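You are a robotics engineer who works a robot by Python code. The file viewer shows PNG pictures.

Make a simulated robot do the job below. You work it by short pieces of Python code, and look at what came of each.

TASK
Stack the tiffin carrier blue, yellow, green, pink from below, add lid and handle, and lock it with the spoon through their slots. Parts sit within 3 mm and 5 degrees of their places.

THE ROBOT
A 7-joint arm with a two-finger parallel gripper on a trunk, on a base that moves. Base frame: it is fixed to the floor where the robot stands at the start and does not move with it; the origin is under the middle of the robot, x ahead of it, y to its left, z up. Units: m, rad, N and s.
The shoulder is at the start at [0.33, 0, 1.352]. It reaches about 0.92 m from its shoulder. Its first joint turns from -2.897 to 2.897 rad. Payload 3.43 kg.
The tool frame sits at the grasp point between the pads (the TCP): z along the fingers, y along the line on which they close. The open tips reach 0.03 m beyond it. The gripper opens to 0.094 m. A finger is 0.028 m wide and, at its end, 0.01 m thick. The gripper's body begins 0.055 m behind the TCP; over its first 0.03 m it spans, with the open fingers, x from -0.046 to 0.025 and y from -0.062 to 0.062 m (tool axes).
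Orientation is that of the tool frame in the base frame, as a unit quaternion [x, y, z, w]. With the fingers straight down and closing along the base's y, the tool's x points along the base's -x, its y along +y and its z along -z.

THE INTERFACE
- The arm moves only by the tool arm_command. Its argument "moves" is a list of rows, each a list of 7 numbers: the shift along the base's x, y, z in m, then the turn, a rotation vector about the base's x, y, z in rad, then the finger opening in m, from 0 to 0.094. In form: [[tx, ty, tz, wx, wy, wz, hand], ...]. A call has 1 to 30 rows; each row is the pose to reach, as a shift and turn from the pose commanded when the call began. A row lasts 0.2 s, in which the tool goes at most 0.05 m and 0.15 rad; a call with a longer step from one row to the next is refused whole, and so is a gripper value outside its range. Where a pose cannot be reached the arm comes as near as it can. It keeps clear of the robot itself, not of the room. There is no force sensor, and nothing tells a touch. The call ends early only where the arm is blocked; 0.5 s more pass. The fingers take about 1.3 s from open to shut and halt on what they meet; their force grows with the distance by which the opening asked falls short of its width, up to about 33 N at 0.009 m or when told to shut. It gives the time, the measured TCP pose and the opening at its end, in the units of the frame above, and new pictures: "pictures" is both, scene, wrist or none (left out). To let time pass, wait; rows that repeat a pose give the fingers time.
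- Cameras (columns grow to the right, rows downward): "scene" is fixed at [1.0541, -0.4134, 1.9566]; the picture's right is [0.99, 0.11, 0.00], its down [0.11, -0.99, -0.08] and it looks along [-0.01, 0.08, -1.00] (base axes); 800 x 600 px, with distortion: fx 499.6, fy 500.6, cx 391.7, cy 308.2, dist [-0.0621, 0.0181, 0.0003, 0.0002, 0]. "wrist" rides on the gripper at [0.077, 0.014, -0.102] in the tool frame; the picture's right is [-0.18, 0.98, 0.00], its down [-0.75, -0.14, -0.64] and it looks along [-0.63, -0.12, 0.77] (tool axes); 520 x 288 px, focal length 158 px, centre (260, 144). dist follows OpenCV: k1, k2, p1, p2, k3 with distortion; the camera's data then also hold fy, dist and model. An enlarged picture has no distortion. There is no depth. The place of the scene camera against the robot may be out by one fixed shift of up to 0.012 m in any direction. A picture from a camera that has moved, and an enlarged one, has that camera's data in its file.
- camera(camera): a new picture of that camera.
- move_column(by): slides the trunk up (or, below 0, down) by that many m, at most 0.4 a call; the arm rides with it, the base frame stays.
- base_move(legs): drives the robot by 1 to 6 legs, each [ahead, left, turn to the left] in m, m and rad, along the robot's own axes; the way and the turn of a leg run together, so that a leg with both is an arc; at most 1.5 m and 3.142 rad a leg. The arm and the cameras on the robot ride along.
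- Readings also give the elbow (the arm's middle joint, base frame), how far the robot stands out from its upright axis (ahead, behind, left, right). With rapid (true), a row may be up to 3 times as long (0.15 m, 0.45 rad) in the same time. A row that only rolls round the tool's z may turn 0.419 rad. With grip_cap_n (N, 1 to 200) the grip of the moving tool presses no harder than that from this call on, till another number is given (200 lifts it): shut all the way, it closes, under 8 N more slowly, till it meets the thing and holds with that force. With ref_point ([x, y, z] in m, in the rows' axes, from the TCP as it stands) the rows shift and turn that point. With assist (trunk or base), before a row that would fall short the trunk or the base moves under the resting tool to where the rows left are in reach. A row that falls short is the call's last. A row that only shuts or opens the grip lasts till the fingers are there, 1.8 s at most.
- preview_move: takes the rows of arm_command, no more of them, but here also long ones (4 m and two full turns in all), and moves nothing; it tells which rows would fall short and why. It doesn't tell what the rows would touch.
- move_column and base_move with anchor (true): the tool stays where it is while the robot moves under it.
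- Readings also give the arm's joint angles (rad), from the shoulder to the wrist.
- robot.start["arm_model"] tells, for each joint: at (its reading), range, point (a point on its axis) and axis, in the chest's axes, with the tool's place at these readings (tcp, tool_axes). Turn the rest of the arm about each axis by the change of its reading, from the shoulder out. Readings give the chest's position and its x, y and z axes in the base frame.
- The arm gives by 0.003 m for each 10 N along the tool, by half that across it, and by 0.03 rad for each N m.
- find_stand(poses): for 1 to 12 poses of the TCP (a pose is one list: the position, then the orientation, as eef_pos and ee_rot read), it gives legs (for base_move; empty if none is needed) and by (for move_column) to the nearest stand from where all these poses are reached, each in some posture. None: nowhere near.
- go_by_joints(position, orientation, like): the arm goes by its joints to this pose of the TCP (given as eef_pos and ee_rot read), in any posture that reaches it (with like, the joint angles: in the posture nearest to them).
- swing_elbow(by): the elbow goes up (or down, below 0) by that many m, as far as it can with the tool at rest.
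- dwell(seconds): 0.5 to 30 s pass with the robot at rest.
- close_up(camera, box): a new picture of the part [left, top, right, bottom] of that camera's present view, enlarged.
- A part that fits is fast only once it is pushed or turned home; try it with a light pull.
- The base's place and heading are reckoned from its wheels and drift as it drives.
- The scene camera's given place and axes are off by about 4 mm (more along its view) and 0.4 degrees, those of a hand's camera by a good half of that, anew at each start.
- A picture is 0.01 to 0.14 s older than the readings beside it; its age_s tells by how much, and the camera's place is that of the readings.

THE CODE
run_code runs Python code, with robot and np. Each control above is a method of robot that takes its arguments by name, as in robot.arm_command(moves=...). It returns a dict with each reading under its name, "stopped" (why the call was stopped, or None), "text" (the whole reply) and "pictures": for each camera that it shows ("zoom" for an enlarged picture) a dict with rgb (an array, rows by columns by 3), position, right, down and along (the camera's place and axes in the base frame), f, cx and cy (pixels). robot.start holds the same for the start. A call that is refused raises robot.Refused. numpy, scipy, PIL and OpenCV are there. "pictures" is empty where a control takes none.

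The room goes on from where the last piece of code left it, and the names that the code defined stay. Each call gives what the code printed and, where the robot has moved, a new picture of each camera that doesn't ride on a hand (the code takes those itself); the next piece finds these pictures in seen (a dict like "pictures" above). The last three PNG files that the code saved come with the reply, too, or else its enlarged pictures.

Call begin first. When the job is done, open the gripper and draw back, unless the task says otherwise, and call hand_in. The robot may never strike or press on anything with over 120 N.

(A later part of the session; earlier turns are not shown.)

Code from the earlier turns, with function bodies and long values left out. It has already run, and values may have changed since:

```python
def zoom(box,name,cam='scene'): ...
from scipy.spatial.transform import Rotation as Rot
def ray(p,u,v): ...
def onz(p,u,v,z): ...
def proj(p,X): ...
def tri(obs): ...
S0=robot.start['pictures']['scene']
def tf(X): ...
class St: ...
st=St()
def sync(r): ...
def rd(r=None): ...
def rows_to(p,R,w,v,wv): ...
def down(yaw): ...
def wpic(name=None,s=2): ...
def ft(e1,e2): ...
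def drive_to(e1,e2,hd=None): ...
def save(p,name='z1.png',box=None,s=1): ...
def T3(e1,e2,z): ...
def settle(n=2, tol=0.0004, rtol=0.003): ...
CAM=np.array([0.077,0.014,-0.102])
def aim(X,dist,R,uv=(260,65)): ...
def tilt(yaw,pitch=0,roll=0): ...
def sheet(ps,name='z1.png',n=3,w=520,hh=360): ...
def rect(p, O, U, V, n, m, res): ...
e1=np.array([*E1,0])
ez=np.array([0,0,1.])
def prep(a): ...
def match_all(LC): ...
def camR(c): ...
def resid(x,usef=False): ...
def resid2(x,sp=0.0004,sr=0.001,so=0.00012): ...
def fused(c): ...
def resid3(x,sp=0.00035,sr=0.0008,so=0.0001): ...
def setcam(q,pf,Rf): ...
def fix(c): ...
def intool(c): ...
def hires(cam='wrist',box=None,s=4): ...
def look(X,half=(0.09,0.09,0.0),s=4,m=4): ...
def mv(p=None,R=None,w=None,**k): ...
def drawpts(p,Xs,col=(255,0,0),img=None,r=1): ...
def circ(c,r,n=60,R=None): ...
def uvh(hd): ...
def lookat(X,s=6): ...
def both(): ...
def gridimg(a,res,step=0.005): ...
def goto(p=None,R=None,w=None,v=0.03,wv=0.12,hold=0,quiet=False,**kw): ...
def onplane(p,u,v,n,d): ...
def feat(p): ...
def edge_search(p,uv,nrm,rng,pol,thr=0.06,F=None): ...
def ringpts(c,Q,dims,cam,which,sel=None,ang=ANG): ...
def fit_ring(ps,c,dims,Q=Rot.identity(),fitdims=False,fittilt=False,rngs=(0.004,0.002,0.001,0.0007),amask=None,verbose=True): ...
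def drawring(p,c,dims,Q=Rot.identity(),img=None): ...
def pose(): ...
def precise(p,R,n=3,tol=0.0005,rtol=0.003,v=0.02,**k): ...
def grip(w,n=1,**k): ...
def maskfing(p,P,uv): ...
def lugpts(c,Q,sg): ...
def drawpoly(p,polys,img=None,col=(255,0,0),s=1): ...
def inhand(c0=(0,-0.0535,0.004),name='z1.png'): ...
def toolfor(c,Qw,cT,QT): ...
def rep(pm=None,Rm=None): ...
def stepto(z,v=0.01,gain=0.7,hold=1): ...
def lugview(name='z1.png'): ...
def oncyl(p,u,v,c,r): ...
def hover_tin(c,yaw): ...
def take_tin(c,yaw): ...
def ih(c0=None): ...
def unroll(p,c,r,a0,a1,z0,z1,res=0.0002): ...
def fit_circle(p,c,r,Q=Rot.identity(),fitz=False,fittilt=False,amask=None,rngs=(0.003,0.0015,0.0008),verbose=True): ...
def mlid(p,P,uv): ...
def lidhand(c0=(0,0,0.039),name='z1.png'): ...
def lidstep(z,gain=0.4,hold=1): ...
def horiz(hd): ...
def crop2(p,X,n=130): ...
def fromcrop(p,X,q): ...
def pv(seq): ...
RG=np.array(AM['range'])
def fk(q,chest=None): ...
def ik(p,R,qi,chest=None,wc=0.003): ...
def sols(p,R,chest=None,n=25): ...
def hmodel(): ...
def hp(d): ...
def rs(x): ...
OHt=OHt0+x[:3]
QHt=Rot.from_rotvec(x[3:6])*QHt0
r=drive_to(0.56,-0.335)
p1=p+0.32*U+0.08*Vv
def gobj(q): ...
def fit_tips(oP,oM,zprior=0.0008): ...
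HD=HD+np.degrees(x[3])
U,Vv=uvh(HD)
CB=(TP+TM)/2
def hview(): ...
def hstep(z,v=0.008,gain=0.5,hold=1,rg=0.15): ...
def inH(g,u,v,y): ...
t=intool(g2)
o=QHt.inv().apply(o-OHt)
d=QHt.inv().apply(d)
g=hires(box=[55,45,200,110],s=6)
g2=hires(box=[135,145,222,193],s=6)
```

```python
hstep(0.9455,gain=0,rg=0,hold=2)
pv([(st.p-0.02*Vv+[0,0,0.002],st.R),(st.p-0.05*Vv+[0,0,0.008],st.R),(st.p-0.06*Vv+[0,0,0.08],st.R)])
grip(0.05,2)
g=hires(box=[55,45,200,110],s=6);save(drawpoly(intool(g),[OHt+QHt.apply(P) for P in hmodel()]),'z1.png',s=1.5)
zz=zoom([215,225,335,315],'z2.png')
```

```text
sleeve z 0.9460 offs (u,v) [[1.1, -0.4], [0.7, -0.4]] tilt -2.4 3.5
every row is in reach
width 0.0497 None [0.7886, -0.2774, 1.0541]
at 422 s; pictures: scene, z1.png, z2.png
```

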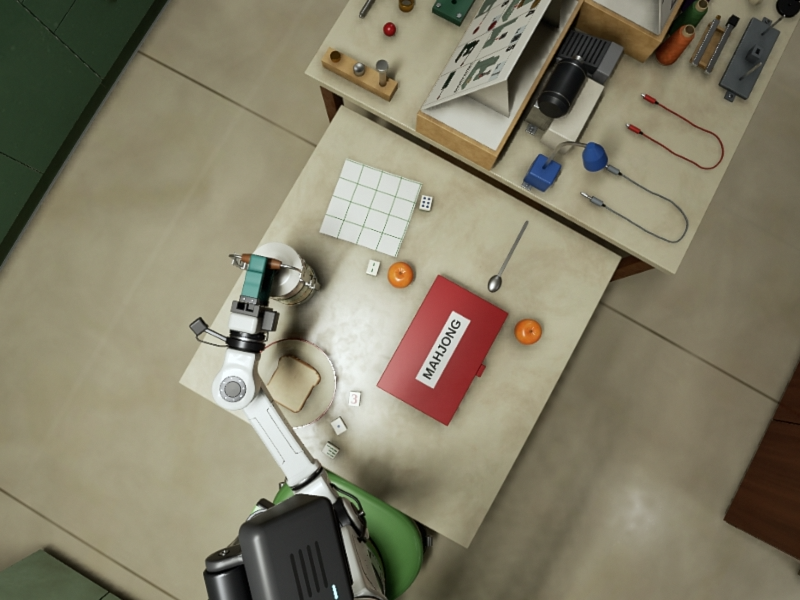

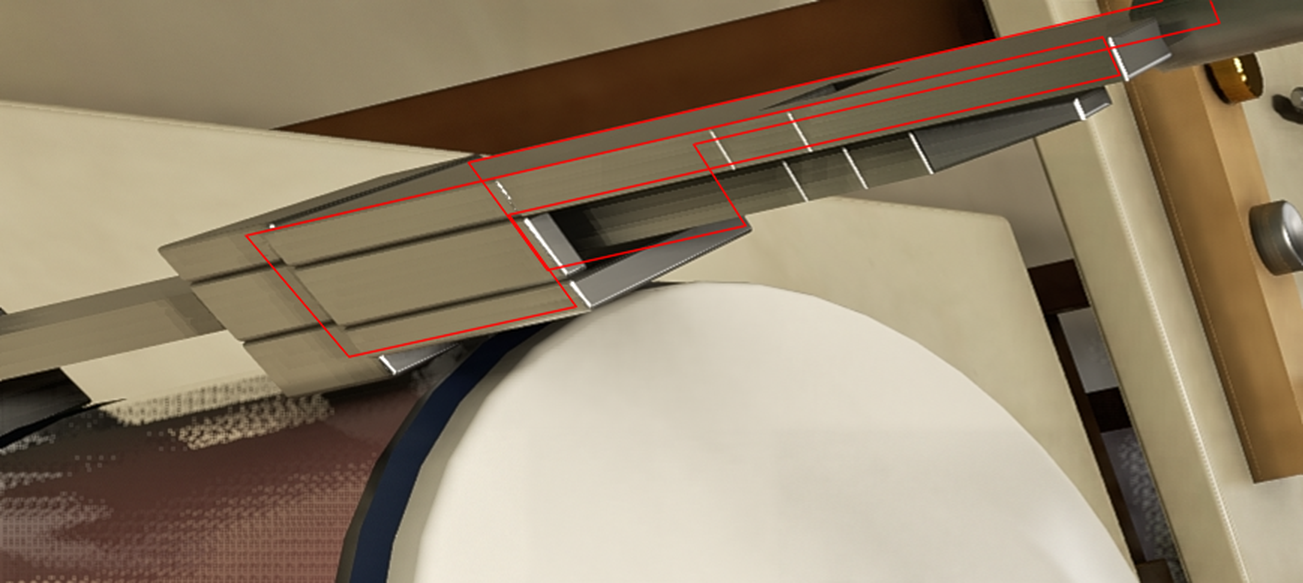

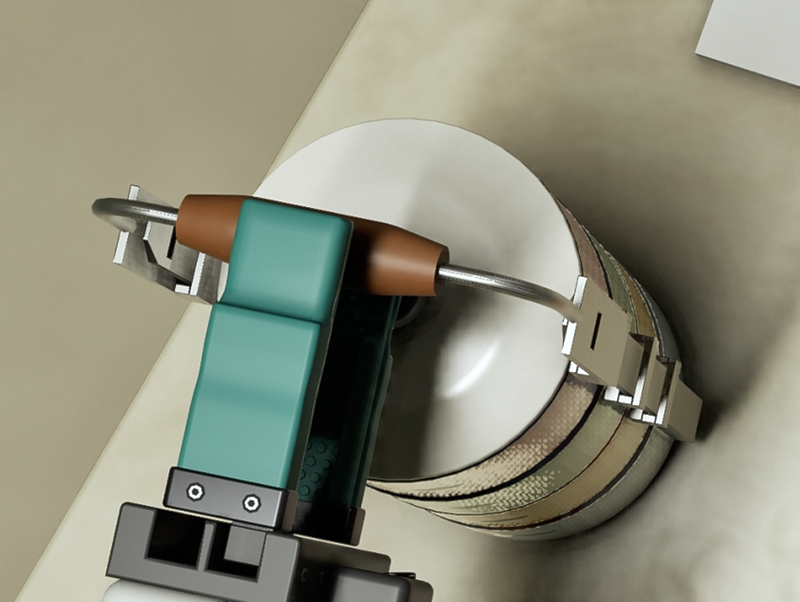

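```python
mv(st.p-0.02*Vv+[0,0,0.002],v=0.007)
mv(st.p-0.03*Vv+[0,0,0.006],v=0.01)
mv(st.p-0.01*Vv+[0,0,0.08],v=0.02)
mv(st.p+0.2*U,v=0.025)
mv(p1,v=0.025);print(st.last['joint angles'],st.last['elbow'])
pv([([1.22,-0.22,1.12],Rot.from_quat([-0.106,0.867,0.362,-0.324])),([1.25,-0.25,1.05],down(-10)),([1.25,-0.25,1.0],down(70))])
```

```text
at [ 0.7883 -0.2985  1.0562] err [-1.1 -1.6  0.5] rot err [ 5.2 -0.4  0.5] w 0.0497
at [ 0.7852 -0.3276  1.0621] err [-1.7 -0.8  0.4] rot err [ 5.2 -1.8 -3.7] w 0.0497
at [ 0.7854 -0.3377  1.1429] err [-0.6 -0.9  1.2] rot err [ 5.2 -1.8 -3.7] w 0.0497
at [ 0.9829 -0.355   1.1405] err [-2.4 -1.5 -1.2] rot err [ 5.2 -1.8 -3.7] w 0.0497
at [ 1.1128 -0.2249  1.1481] err [-1.   0.2 -0.3] rot err [ 2.4 -0.3 -2.3] w 0.0497
[0.997, 0.412, -1.717, 2.035, -0.677, -0.66, 2.564] [1.2016, -0.7128, 1.0048]
every row is in reach
at 431 s; pictures: scene
```

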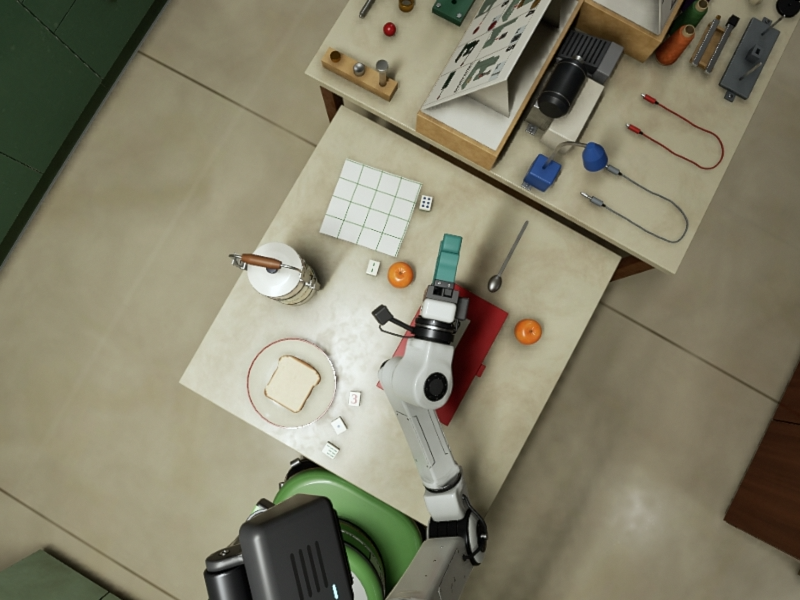

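```python
mv([1.22,-0.22,1.12],Rot.from_quat([-0.106,0.867,0.362,-0.324]),v=0.02,wv=0.08);print(st.last['joint angles'],st.last['elbow'])
mv([1.25,-0.25,1.05],down(-10),v=0.02,wv=0.08);print(st.last['joint angles'],st.last['elbow'])
mv([1.25,-0.25,0.98],down(70),w=0.094);print(st.last['joint angles'],st.last['elbow'])
r=robot.move_column(by=-0.14,anchor=True);sync(r);st.off[:]=0;st.roff[:]=0;print(r['joint angles'],r['elbow'])
Sc=np.array([1.292,-0.135,0.745])
sp=[]
for yaw,pi,dist,uv in[(157,0,0.23,(260,70)),(67,-25,0.25,(260,80))]:
    R=tilt(yaw,pi);p=aim(Sc,dist,R,uv);print(p,tf(p),p+R.apply(CAM));mv(p,R);print(st.last['elbow'],st.last['joint angles'])
    sp.append(look(Sc,half=(0.055,0.105,0.005),s=5))
save(sp[0],'z1.png');save(sp[1],'z2.png')
```

```text
at [ 1.2199 -0.2204  1.1186] err [-0.1 -0.4 -1.4] rot err [ 5.5  5.4 -6.9] w 0.0497
[0.702, 1.957, -2.48, 1.833, 0.984, 0.501, 2.747] [1.3743, -0.5905, 1.4561]
Traceback (most recent call last):
  File "code90", line 2, in <module>
    mv([1.25,-0.25,1.05],down(-10),v=0.02,wv=0.08);print(st.last['joint angles'],st.last['elbow'])
    ~~^^^^^^^^^^^^^^^^^^^^^^^^^^^^^^^^^^^^^^^^^^^^
  File "code19", line 37, in mv
    r=goto(p,R,w,hold=k.pop('hold',2),**k); return r
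  File "code26", line 16, in goto
    raise RuntimeError('preview: '+pv['text'])
RuntimeError: preview: would fall short: row 5, 6, 7, 8, 9, 10, 11, 12, 13, 14, 15, 16 (row 5: joint 3, 7 at its end (1 is at the shoulder); short by 0.006 m and 0.087 rad; another posture of the arm reaches the last pose; with assist the robot looks for a place from which the rows are in reach)
at 434 s; pictures: scene
```

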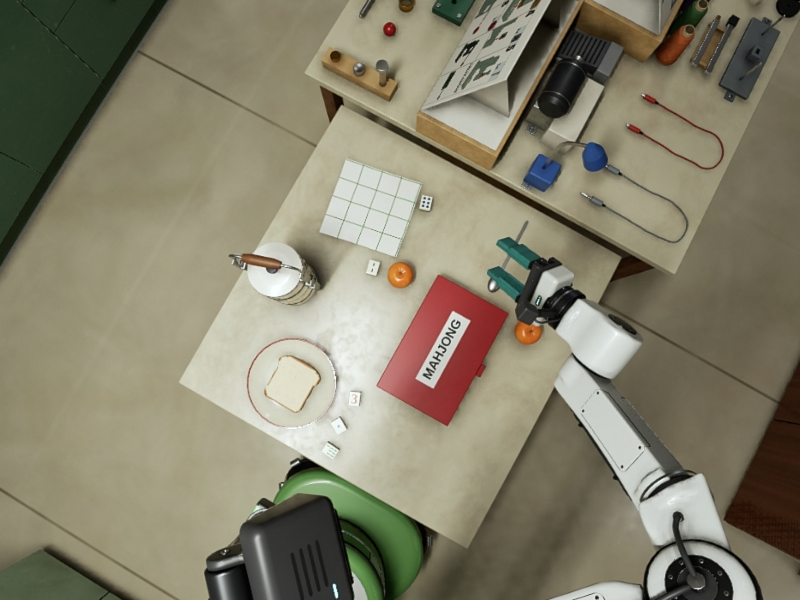

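```python
q,e=ik(np.array([1.25,-0.25,1.05]),down(40),[0.8,1.4,-1.6,1.8,1.35,-1.5,1.3]);print(q,e)
qa=np.array(st.last['joint angles'])
for t in np.linspace(0,1,6):
    a,b,P=fk(qa+(q-qa)*t);print(a.round(2),P[3].round(2))
try: gobj(q)
except robot.Refused as ex: print(ex)
```

```text
[ 0.6779  1.5066 -1.7496  1.7425  1.4758 -1.4059  1.5526] 5.107167543207651e-06
[ 1.22 -0.22  1.12] [ 1.37 -0.59  1.46]
[ 1.23 -0.18  1.09] [ 1.38 -0.58  1.43]
[ 1.24 -0.17  1.07] [ 1.38 -0.58  1.4 ]
[ 1.25 -0.18  1.05] [ 1.38 -0.57  1.37]
[ 1.25 -0.21  1.05] [ 1.38 -0.57  1.34]
[ 1.25 -0.25  1.05] [ 1.37 -0.57  1.31]
None [1.2501, -0.2492, 1.0487] [0.667, 1.618, -1.813, 1.756, 1.573, -1.323, 1.56] 0.0497
at 437 s; pictures: scene
```

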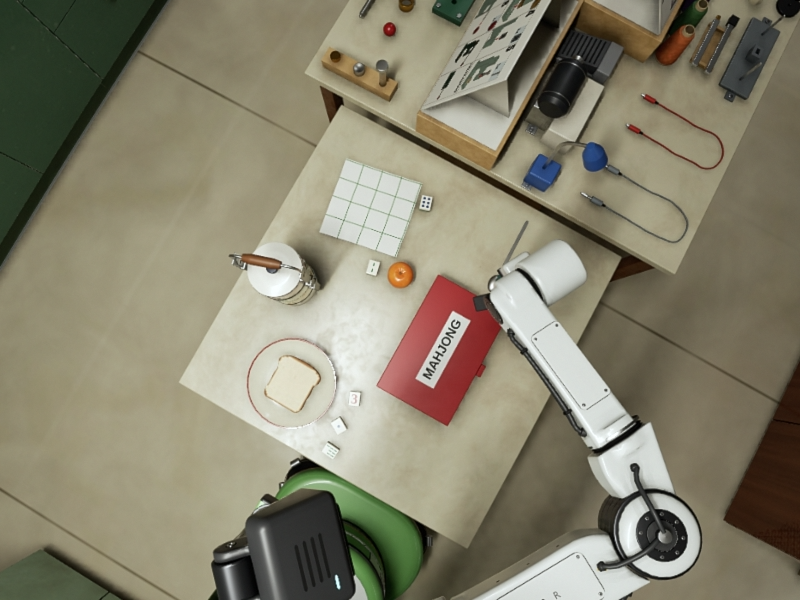

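```python
mv([1.25,-0.25,0.96],down(70),w=0.094);print(st.last['joint angles'],st.last['elbow'])
r=robot.move_column(by=-0.14,anchor=True);sync(r);st.off[:]=0;st.roff[:]=0;print(r['joint angles'],r['elbow'])
Sc=np.array([1.292,-0.135,0.745])
sp=[]
for yaw,pi,dist,uv in[(157,0,0.23,(260,70)),(67,-25,0.25,(260,80))]:
    R=tilt(yaw,pi);p=aim(Sc,dist,R,uv);print(p,tf(p),p+R.apply(CAM));mv(p,R);print(st.last['elbow'],st.last['joint angles'])
    sp.append(look(Sc,half=(0.055,0.105,0.005),s=5))
save(sp[0],'z1.png');save(sp[1],'z2.png')
```

```text
at [ 1.2505 -0.2505  0.9609] err [ 0.5 -0.5  0.9] rot err [-6.6 -4.6  3.7] w 0.0937
[0.628, 1.496, -1.932, 1.676, 1.45, -1.229, 1.03] [1.3633, -0.5516, 1.2832]
[0.674, 1.696, -1.749, 1.773, 1.66, -1.379, 1.028] [1.3744, -0.5667, 1.2285]
[ 1.2752 -0.1246  0.8655] [0.5024 0.6776] [ 1.3406 -0.1675  0.9675]
at [ 1.2744 -0.1266  0.8657] err [-0.8 -2.   0.2] rot err [-7.4  3.6  2.7] w 0.0937
[1.2673, -0.4616, 1.1405] [0.274, 1.471, -1.763, 0.951, 1.606, -1.363, -0.887]
[ 1.27   -0.1861  0.8692] [0.5216 0.6189] [ 1.213  -0.2846  0.9291]
at [ 1.2696 -0.1859  0.869 ] err [-0.4  0.2 -0.2] rot err [7.8 3.4 4.6] w 0.0937
[1.3738, -0.5802, 1.1007] [0.709, 1.368, -1.812, 1.758, 0.904, -1.192, 1.218]
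at 448 s; pictures: scene, z1.png, z2.png
```

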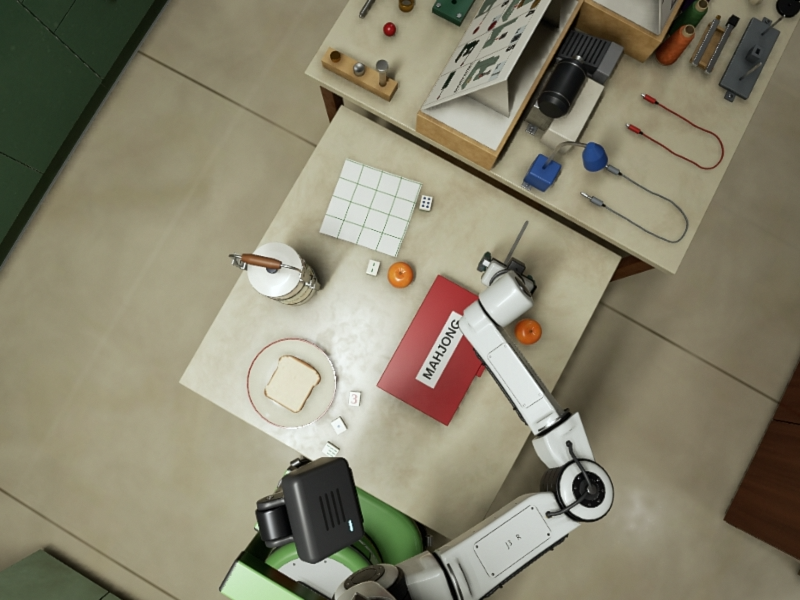

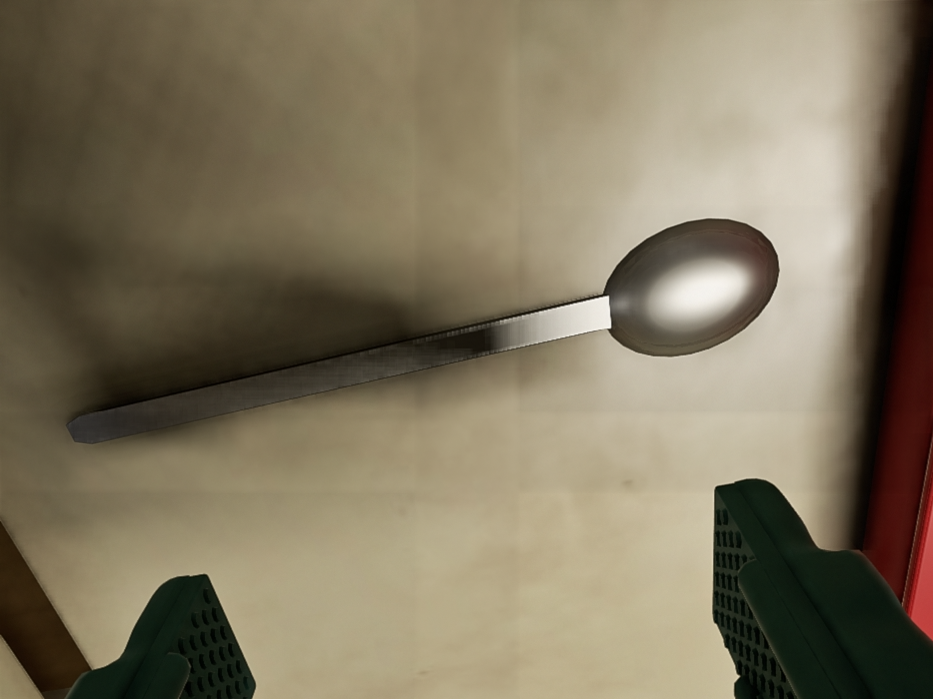

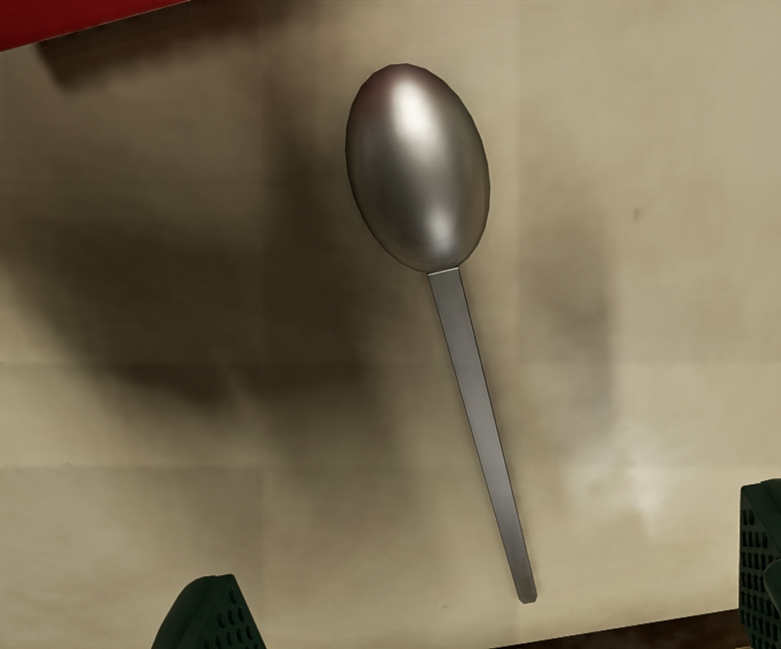

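```python
R=tilt(125,-48);p=aim(Sc+[-0.005,-0.015,0],0.23,R,(260,62));print(p,tf(p),p+R.apply(CAM),tf(p+R.apply(CAM)))
mv(p+[0,0,0.03],R);mv(p,R);print(st.last['elbow'],st.last['joint angles'])
sp.append(look(Sc,half=(0.05,0.105,0.008),s=6))
save(np.rot90(sp[2]['rgb'],2),'z1.png',s=1.4);print(sp[2]['rgb'].shape)
```

```text
[ 1.3322 -0.2063  0.8483] [0.5868 0.6246] [ 1.3938 -0.3186  0.8593] [0.6874 0.5453]
at [ 1.3318 -0.2059  0.8773] err [-0.4  0.4 -1. ] rot err [0.5 6.7 3.6] w 0.0937
at [ 1.3327 -0.2055  0.849 ] err [0.5 0.8 0.7] rot err [-1.1  5.4  1.6] w 0.0937
[1.4094, -0.659, 1.0918] [0.949, 1.332, -1.777, 1.553, 1.81, -0.613, -0.644]
(628, 915, 3)
at 452 s; pictures: scene, z1.png
```

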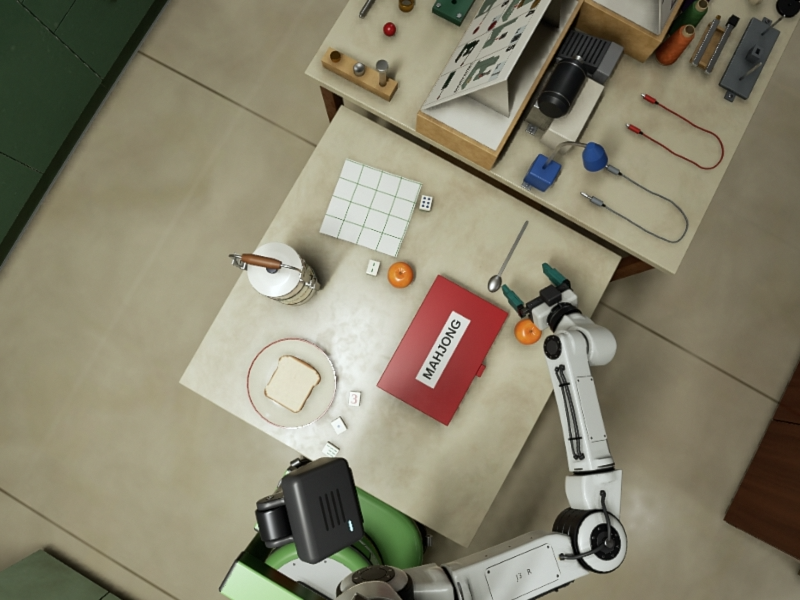

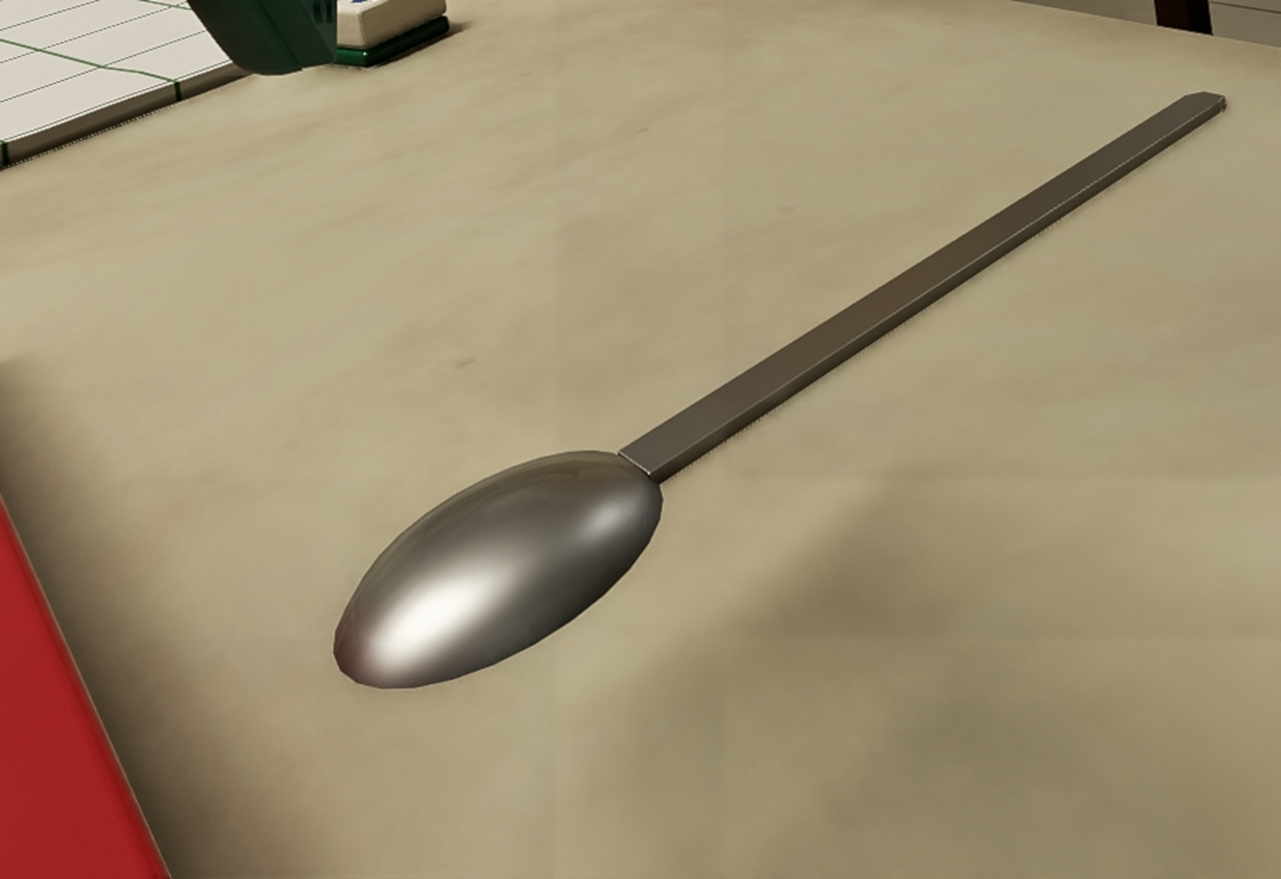

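```python
def r2(u,v): return (915-u/1.4,628-v/1.4)
SK={}
for n,o in dict(Na=[(609,296),(429,275),r2(650,475)],Nb=[(611,328),(459,268),r2(620,454)],Ta=[(66,426),(523,603),r2(1225,96)],Tb=[(74,441),(535,602),r2(1202,92)]).items():
    SK[n],e=tri([(p,*q) for p,q in zip(sp,o)]);print(n,SK[n],e)
Nk=(SK['Na']+SK['Nb'])/2;Tp=(SK['Ta']+SK['Tb'])/2;d=Tp-Nk;hS=np.degrees(np.arctan2(d[1],d[0]));print(Nk,Tp,np.linalg.norm(d),hS)
uS,vS=uvh(hS);dS=d/np.linalg.norm(d)
ims=[gridimg(rect(p,Nk+0.05*dS,dS,-vS,1500,320,0.00014)[0],0.00014,0.005) for p in sp]
sheet(ims,n=1,w=1500,hh=320)
a=gridimg(rect(sp[2],Nk-0.004*vS+0.0*dS,uS,-ez,1500,400,0.00006)[0],0.00006,0.002)
b=gridimg(rect(sp[2],Tp-0.004*vS-0.03*dS,uS,-ez,1500,400,0.00006)[0],0.00006,0.002)
sheet([a,b],'z2.png',n=1,w=1500,hh=400)
```

```text
Na [ 1.2814 -0.1762  0.7424] [0.0007, 0.0006, 0.0007]
Nb [ 1.2742 -0.1732  0.7422] [0.0007, 0.0005, 0.0007]
Ta [ 1.3375 -0.0315  0.7419] [0.0005, 0.0004, 0.0009]
Tb [ 1.3328 -0.0299  0.7421] [0.0005, 0.0005, 0.0004]
[ 1.2778 -0.1747  0.7423] [ 1.3352 -0.0307  0.742 ] 0.15503017920870388 68.28612595356402
at 452 s; pictures: z1.png, z2.png
```

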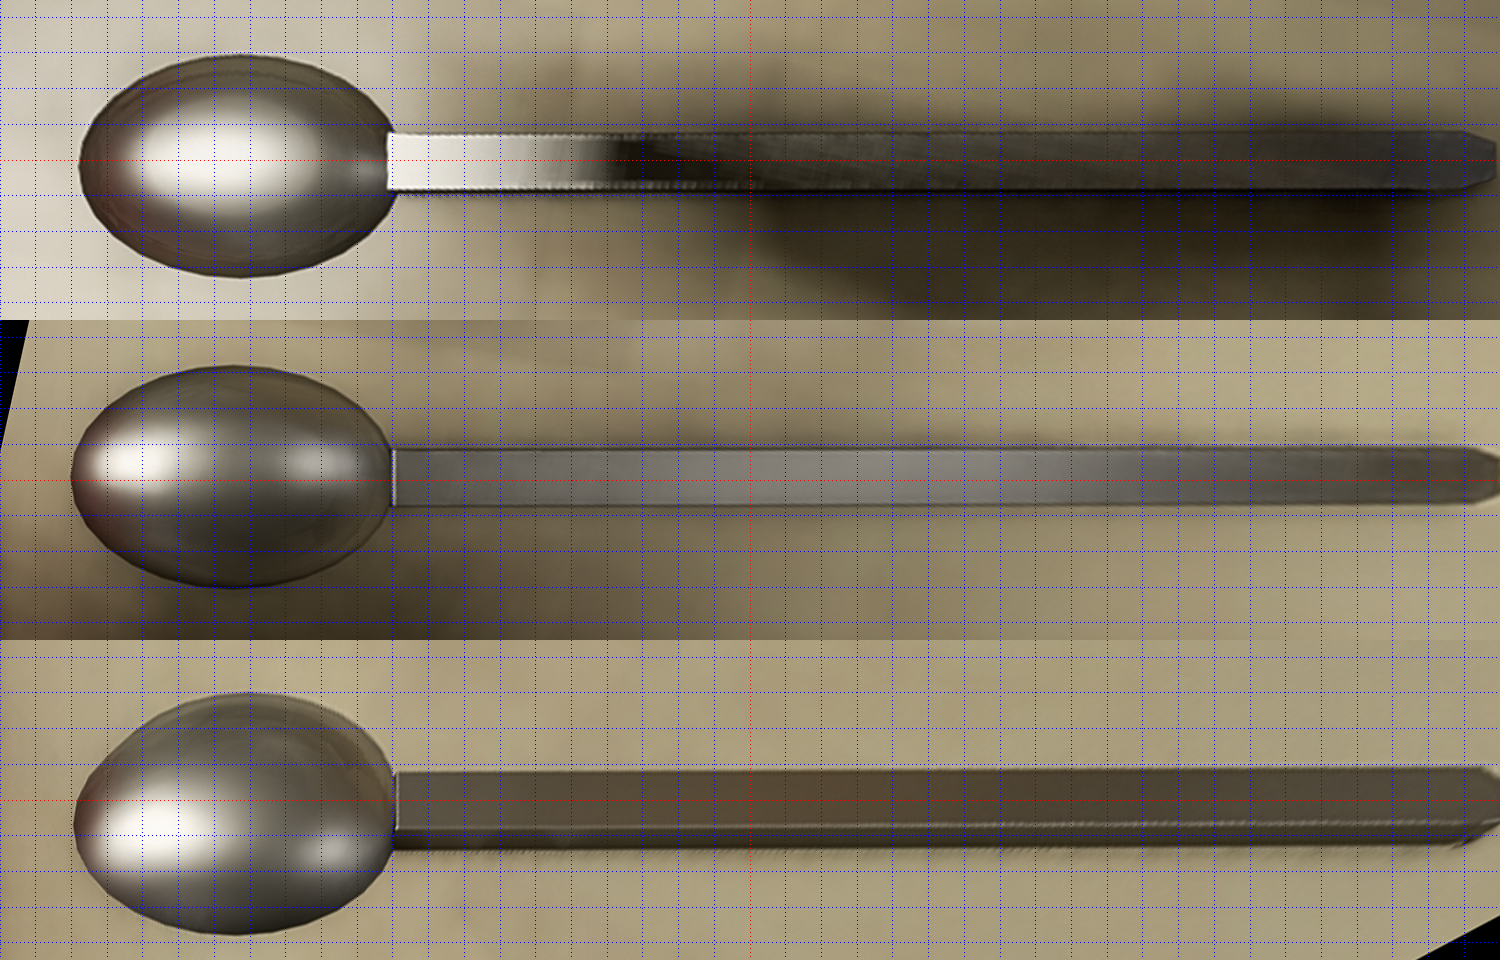

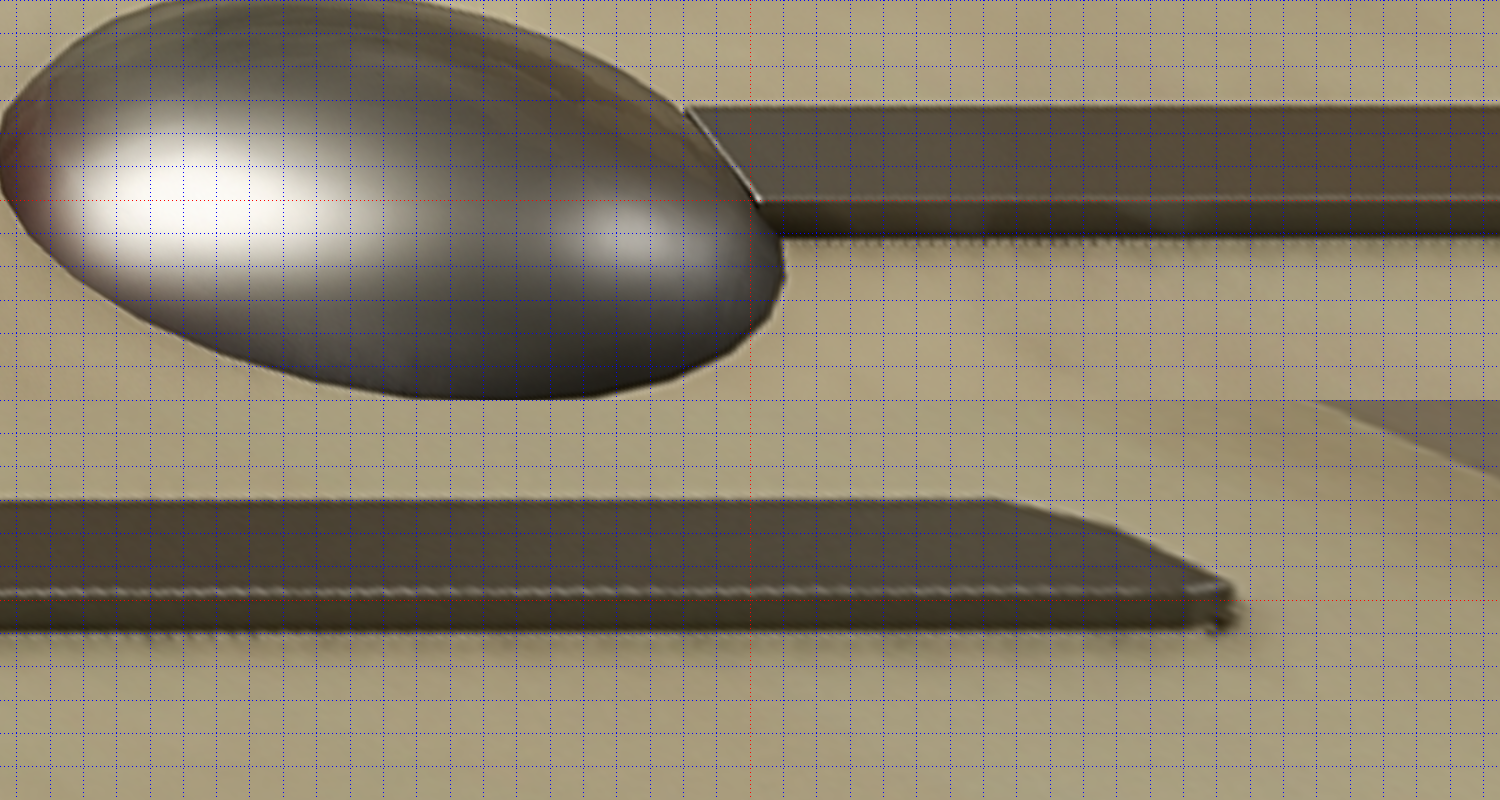

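```python
def along(hd,camside):
    # hand level, pointing along heading hd, closing vertically; camside=+1: camera on the left of the heading
    u,v=uvh(hd); x=camside*v; return Rot.from_matrix(np.array([x,np.cross(u,x),u]).T)
ch=(np.array(st.last['chest position']),np.array(st.last['chest axes']).T);print(ch[0])
for cs in(1,-1):
    print('camside',cs)
    q=np.array([1.2,1.2,-1.7,1.6,1.6,-1.3,0.0 if cs==1 else 2.5])
    for p,hd in[(T3(0.87,0.2,0.80),157),(T3(0.815,0.2,0.742),157),(T3(0.8,0.3,0.9),165),(CB+0.28*U+[0,0,0.985],HD+180),(CB+0.1*U+[0,0,0.985],HD+180)]:
        q,e=ik(p,along(hd,cs),q,ch);print(q.round(2),round(e,4),'margin %.2f'%np.minimum(q-RG[:,0],RG[:,1]-q).min(),fk(q,ch)[2][3].round(2))
```

```text
[ 1.0657 -0.7731  1.186 ]
camside 1
[ 1.59  1.21 -2.06  0.94  2.78 -2.01 -0.67] 0.0004 margin 0.00 [ 1.39 -0.88  1.04]
[ 1.69  0.99 -1.88  1.04  2.5  -1.96 -0.57] 0.0001 margin 0.05 [ 1.35 -0.89  0.97]
[ 1.6   1.11 -1.6   1.33  2.65 -1.93 -0.14] 0.0001 margin 0.07 [ 1.38 -0.88  1.02]
[ 0.69  0.69 -0.97  1.72  2.12 -1.42  0.5 ] 0.0 margin 0.59 [ 1.27 -0.63  0.91]
[ 0.33  0.56 -0.91  1.85  1.81 -1.17  0.64] 0.0 margin 0.71 [ 1.19 -0.59  0.88]
camside -1
[ 1.59  1.21 -2.06  0.94  2.78 -2.01  2.47] 0.0004 margin 0.00 [ 1.39 -0.88  1.04]
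[ 1.66  1.02 -1.94  1.03  2.56 -1.93  2.53] 0.0001 margin 0.08 [ 1.36 -0.89  0.98]
[ 1.54  1.26 -1.8   1.3   2.8  -1.86  2.83] 0.0001 margin 0.06 [ 1.41 -0.87  1.07]
[ 0.77  1.25 -1.64  1.57  2.86 -1.06  3.  ] 0.0237 margin 0.00 [ 1.37 -0.6   1.07]
[ 0.48  1.22 -1.64  1.69  2.86 -0.66  3.  ] 0.0225 margin 0.00 [ 1.31 -0.52  1.06]
at 452 s; pictures: none, as the robot has not moved
```

```python
print(tf(onz(S0,725,520,0)),tf(onz(S0,725,520,0.8)))
for d1 in(0.2,0.28):
  for cs in(1,-1):
    c2=(ch[0]+d1*e1,ch[1]);print(d1,'camside',cs)
    q=np.array([1.2,1.2,-1.7,1.6,1.6,-1.3,0.0 if cs==1 else 2.5])
    for p,hd in[(T3(0.87,0.25,0.80),157),(T3(0.815,0.25,0.742),157),(T3(0.8,0.3,0.9),165),(CB+0.28*U+[0,0,0.985],HD+180),(CB+0.1*U+[0,0,0.985],HD+180)]:
        q,e=ik(p,along(hd,cs),q,c2);print('  ',q.round(2),round(e,4),'margin %.2f'%np.minimum(q-RG[:,0],RG[:,1]-q).min(),fk(q,c2)[2][3].round(2))
```

```text
[1.8826 0.3774] [1.2812 0.3561]
0.2 camside 1
   [ 1.93  0.85 -1.87  1.7   2.37 -1.63 -0.13] 0.0 margin 0.38 [ 1.47 -1.01  0.93]
   [ 1.93  0.74 -1.98  1.65  2.26 -1.56 -0.21] 0.0 margin 0.44 [ 1.45 -0.99  0.9 ]
   [ 1.76  0.79 -1.66  1.95  2.38 -1.56  0.2 ] 0.0 margin 0.45 [ 1.49 -0.96  0.92]
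   [ 0.13  0.68 -0.74  1.58  1.86 -1.2   0.53] 0.0 margin 0.81 [ 1.36 -0.62  0.91]
   [-0.4   0.7  -0.46  1.41  1.6  -1.04  0.55] 0.0 margin 0.97 [ 1.23 -0.59  0.92]
0.2 camside -1
   [ 1.78  1.07 -2.03  1.67  2.6  -1.46  2.79] 0.0 margin 0.21 [ 1.53 -1.    0.99]
   [ 1.76  0.93 -2.1   1.62  2.48 -1.39  2.75] 0.0 margin 0.25 [ 1.51 -0.98  0.95]
   [ 1.56  1.22 -1.93  1.88  2.76 -1.28  2.92] 0.0 margin 0.08 [ 1.58 -0.95  1.05]
   [ 0.32  1.22 -1.55  1.4   2.86 -0.81  3.  ] 0.0229 margin 0.00 [ 1.45 -0.56  1.06]
   [-0.08  1.21 -1.46  1.2   2.86 -0.62  3.  ] 0.0178 margin 0.00 [ 1.32 -0.51  1.06]
0.28 camside 1
   [ 2.01  0.78 -2.    1.89  2.27 -1.47 -0.05] 0.0 margin 0.53 [ 1.52 -1.04  0.91]
   [ 1.97  0.69 -2.13  1.8   2.18 -1.39 -0.16] 0.0 margin 0.43 [ 1.5  -1.02  0.89]
   [ 1.75  0.69 -1.75  2.09  2.24 -1.42  0.29] 0.0 margin 0.47 [ 1.54 -0.98  0.9 ]
   [-0.09  0.75 -0.68  1.42  1.83 -1.1   0.49] 0.0 margin 0.91 [ 1.39 -0.61  0.94]
   [-0.66  0.86 -0.25  1.07  1.56 -1.03  0.39] 0.0 margin 0.98 [ 1.24 -0.59  0.97]
0.28 camside -1
   [ 1.75  1.05 -2.13  1.85  2.57 -1.23  2.81] 0.0 margin 0.19 [ 1.6  -1.03  0.98]
   [ 1.71  0.91 -2.2   1.76  2.47 -1.17  2.76] 0.0 margin 0.24 [ 1.58 -1.    0.94]
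   [ 1.46  1.2  -1.97  2.01  2.74 -1.04  2.93] 0.0 margin 0.07 [ 1.66 -0.95  1.04]
   [ 0.1   1.22 -1.48  1.21  2.86 -0.79  3.  ] 0.0202 margin 0.00 [ 1.46 -0.56  1.06]
   [-0.37  1.25 -1.35  0.82  2.86 -0.73  3.  ] 0.0093 margin 0.00 [ 1.3  -0.53  1.08]
at 452 s; pictures: none, as the robot has not moved
```

```python
Gs=Nk+0.026*uS;Gs[2]=0
mv(Gs+[0.02,-0.02,0.88],down(100))
mv(Gs+[0,0,0.83],down(hS),w=0.024,hold=5)
precise(Gs+[0,0,0.80],down(hS),n=2)
def smodel(N,Q):
    a=np.linspace(0,2*np.pi,40)
    return [N+Q.apply([[0,-0.004,0],[0.15,-0.004,0],[0.155,-0.0025,0],[0.155,0.0025,0],[0.15,0.004,0],[0,0.004,0]]),N+Q.apply(np.c_[-0.0215+0.0228*np.cos(a),0.0158*np.sin(a),0*a-0.0012])]
QS=Rot.from_euler('z',hS,degrees=True)
precise(Gs+[0,0,0.780],down(hS),n=2,v=0.007)
g=hires(box=[210,50,310,170],s=6);save(drawpoly(g,smodel(Nk,QS)))
```

```text
at [ 1.3059 -0.1716  0.8804] err [-1.5 -1.   0.4] rot err [ 2.6  3.1 -0.4] w 0.0937
at [ 1.2878 -0.1508  0.8306] err [ 0.4 -0.2  0.6] rot err [2.2 3.9 1.9] w 0.0244
precise [ 1.2865 -0.1498  0.7996] err mm [-0.9  0.8 -0.4] mrad [ 1.8 -4.4 -5.5] it 2 w 0.0244
precise [ 1.2886 -0.1518  0.7786] err mm [ 1.1 -1.2 -1.4] mrad [ 0.4  5.5 -5.7] it 2 w 0.0244
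at 462 s; pictures: scene, z1.png
```

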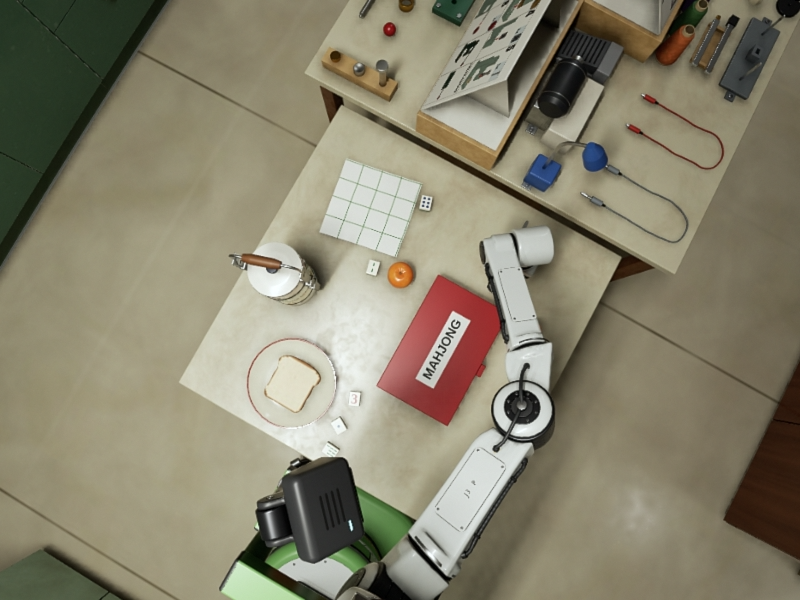

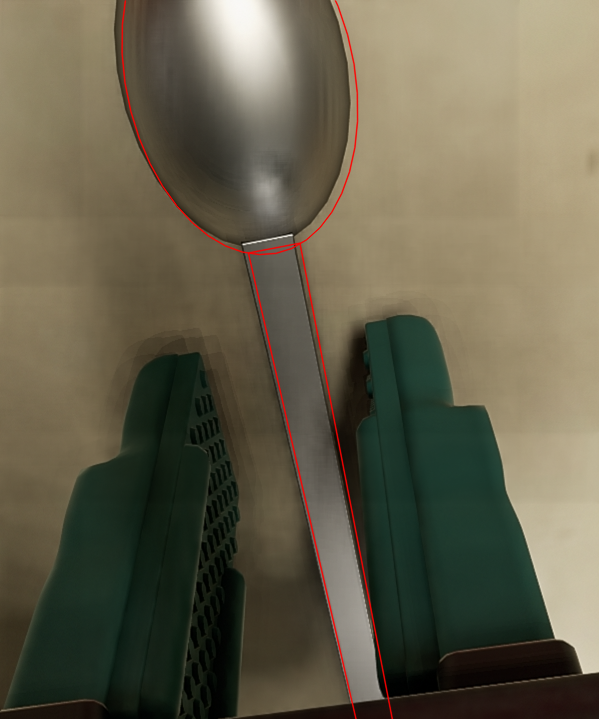

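```python
for dz in(0.003,0.002,0.002,0.0015,0.0015,0.0015):
    goto(st.p-[0,0,dz],hold=2,quiet=True); pm,Rm=pose(); print('cmd',round(st.p[2]-st.off[2],4),'meas',pm,(Rm.apply([0,0,-1])[:2]*1000).round(1))
g=hires(box=[210,50,310,170],s=6);save(drawpoly(g,smodel(Nk,QS)))
```

```text
cmd 0.777 meas [ 1.2881 -0.1509  0.7772] [4.7 0.5]
cmd 0.775 meas [ 1.2881 -0.1505  0.7747] [ 4.4 -0.1]
cmd 0.773 meas [ 1.2875 -0.151   0.7719] [5.1 0.4]
cmd 0.7715 meas [ 1.2866 -0.1499  0.7715] [ 5.2 -0.7]
cmd 0.77 meas [ 1.2866 -0.1505  0.7693] [5.2 0.7]
cmd 0.7685 meas [ 1.2867 -0.1504  0.7692] [5.5 2.5]
at 466 s; pictures: scene, z1.png
```

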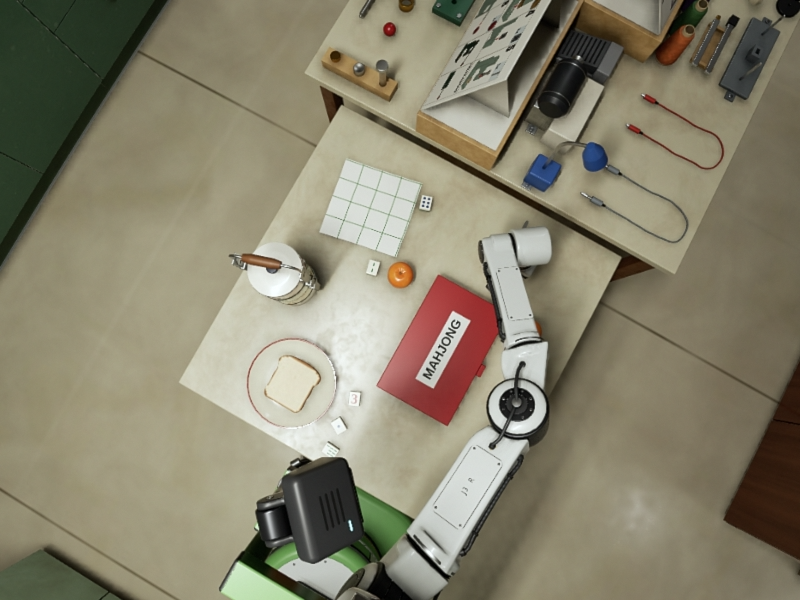

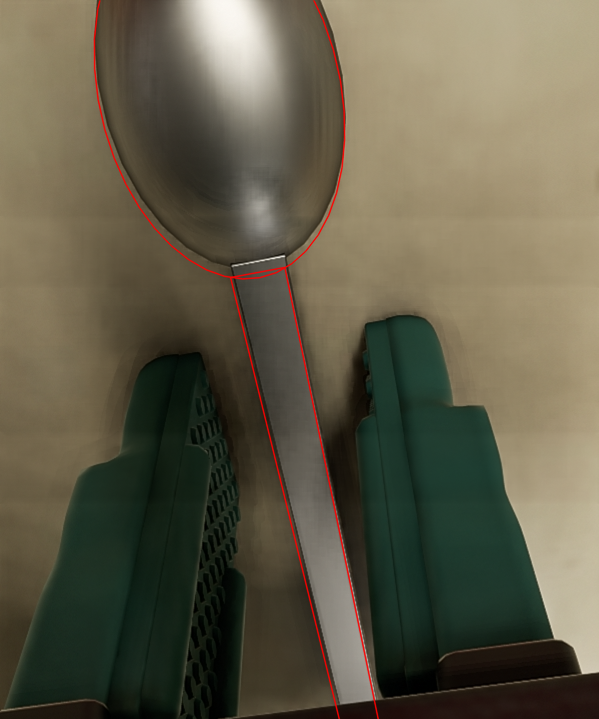

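```python
for dz in(0.001,-0.0012):
    goto(st.p-[0,0,dz],hold=2,quiet=True); pm,Rm=pose(); print('cmd',round(st.p[2]-st.off[2],4),'meas',pm,(Rm.apply([0,0,-1])[:2]*1000).round(1))
grip(0.0,3);st.last=robot.dwell(seconds=1.0);print(st.last['width'])
ga=hires(box=[210,40,310,170],s=6)
mv(st.p+[0,0,0.005],v=0.003);mv(st.p+[0,0,0.008],v=0.004)
gb=hires(box=[210,40,310,170],s=6)
sheet([ga,gb],n=2,w=620,hh=790)
```

```text
cmd 0.7675 meas [ 1.2869 -0.1502  0.7696] [2.5 1.9]
cmd 0.7687 meas [ 1.2861 -0.15    0.7709] [4.8 1. ]
width 0.0067 None [1.289, -0.1495, 0.7709]
0.0067
at [ 1.2884 -0.1491  0.7734] err [-0.1  0.6 -0.4] rot err [ 4.3  4.8 -2.2] w 0.0067
at [ 1.288  -0.1494  0.7818] err [-0.5  0.3  0. ] rot err [ 4.3  4.8 -2.2] w 0.0067
at 472 s; pictures: scene, z1.png
```

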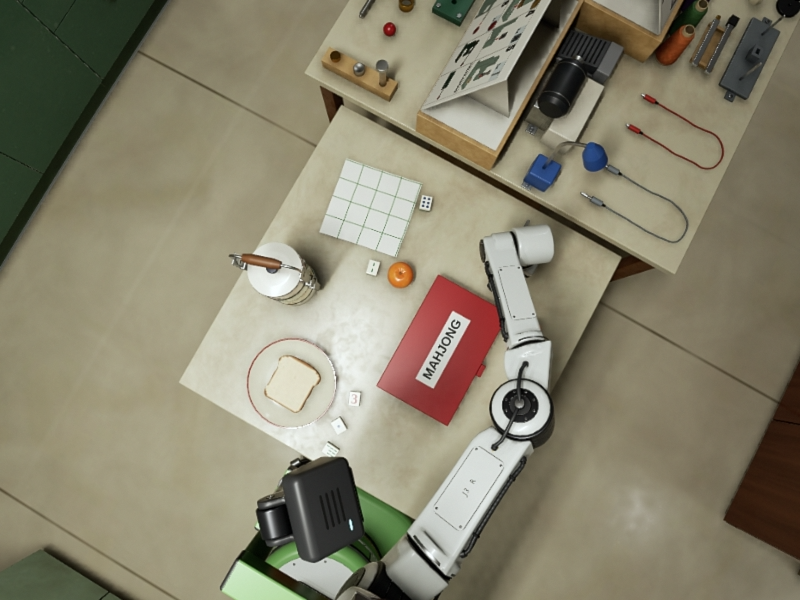

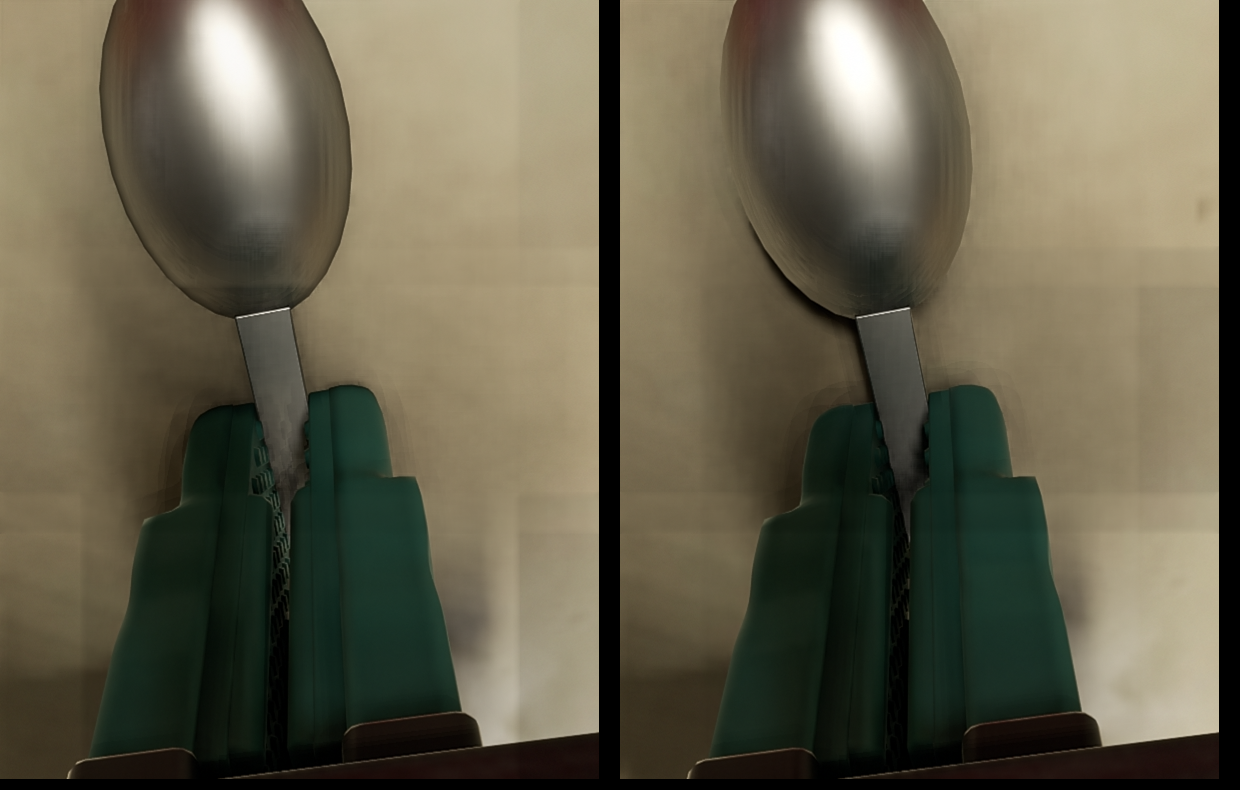

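```python
mv(st.p+[0,0,0.08],v=0.012)
mv(T3(0.50,0.42,0.865),down(157),v=0.02,wv=0.08);print(st.last['joint angles'])
r=drive_to(0.78,-0.335);st.off[:]=0;st.roff[:]=0;print(r['width'],tf(np.array(r['eef_pos'])),r['joint angles'])
mv(T3(0.72,0.25,0.83),down(157),v=0.015);print(st.last['joint angles'],st.last['elbow'])
g=hires(s=3);save(g)
```

```text
at [ 1.2876 -0.1514  0.8622] err [-0.9 -1.7  0.4] rot err [ 4.3  4.8 -2.2] w 0.0067
at [ 1.1714 -0.36    0.8646] err [-1.   0.8 -0.4] rot err [-4.7  7.1  0.8] w 0.0067
[0.663, 1.859, -2.124, 2.222, 1.484, -0.955, -0.066]
None [1.1388, -1.1636, 1.17] [ 0.7828 -0.3321] [1.3715, -0.4475, 0.8655] [0.8, 0.45, 0.339, 0.327]
0.0067 [0.7172 0.418 ] [0.663, 1.861, -2.124, 2.224, 1.484, -0.956, -0.065]
Traceback (most recent call last):
  File "code100", line 4, in <module>
    mv(T3(0.72,0.25,0.83),down(157),v=0.015);print(st.last['joint angles'],st.last['elbow'])
    ~~^^^^^^^^^^^^^^^^^^^^^^^^^^^^^^^^^^^^^^
  File "code19", line 37, in mv
    r=goto(p,R,w,hold=k.pop('hold',2),**k); return r
  File "code26", line 16, in goto
    raise RuntimeError('preview: '+pv['text'])
RuntimeError: preview: would fall short: row 10, 11, 12, 13, 14 (row 10: joint 3, 4 at its end (1 is at the shoulder); short by 0.011 m and 0.0 rad; another posture of the arm reaches the last pose; with assist the robot looks for a place from which the rows are in reach)
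at 480 s; pictures: scene
```

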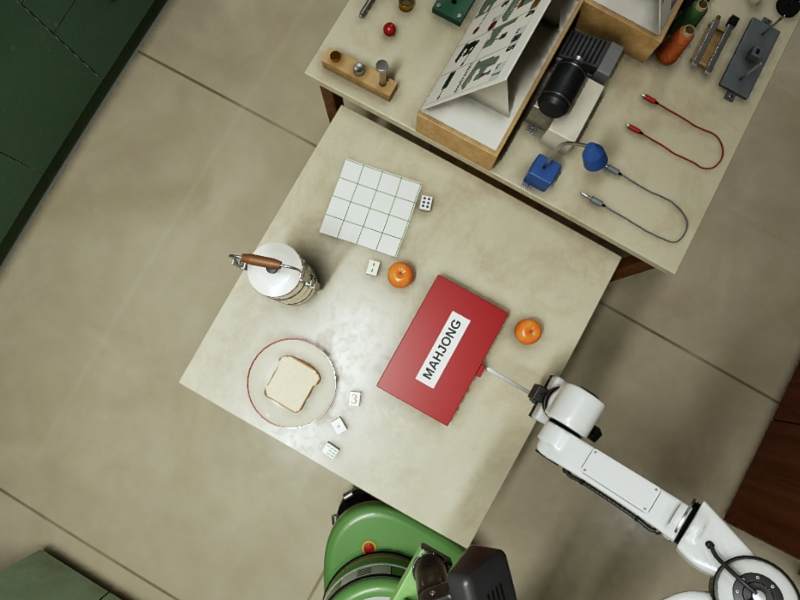

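```python
r=robot.move_column(by=0.13,anchor=True);sync(r);print(r['joint angles'],r['width'])
mv(T3(0.72,0.25,0.83),down(157),v=0.015);print(st.last['joint angles'],st.last['elbow'])
g=hires(s=3);save(g)
```

```text
[0.592, 1.595, -2.33, 2.037, 1.203, -0.89, -0.002] 0.0067
at [ 1.3085 -0.604   0.8297] err [ 0.1 -0.8 -0.3] rot err [-2.4 -1.6  0.8] w 0.0067
[0.822, 1.326, -2.529, 2.368, 0.651, -1.182, 0.302] [1.5878, -0.7204, 1.1884]
at 486 s; pictures: scene, z1.png
```

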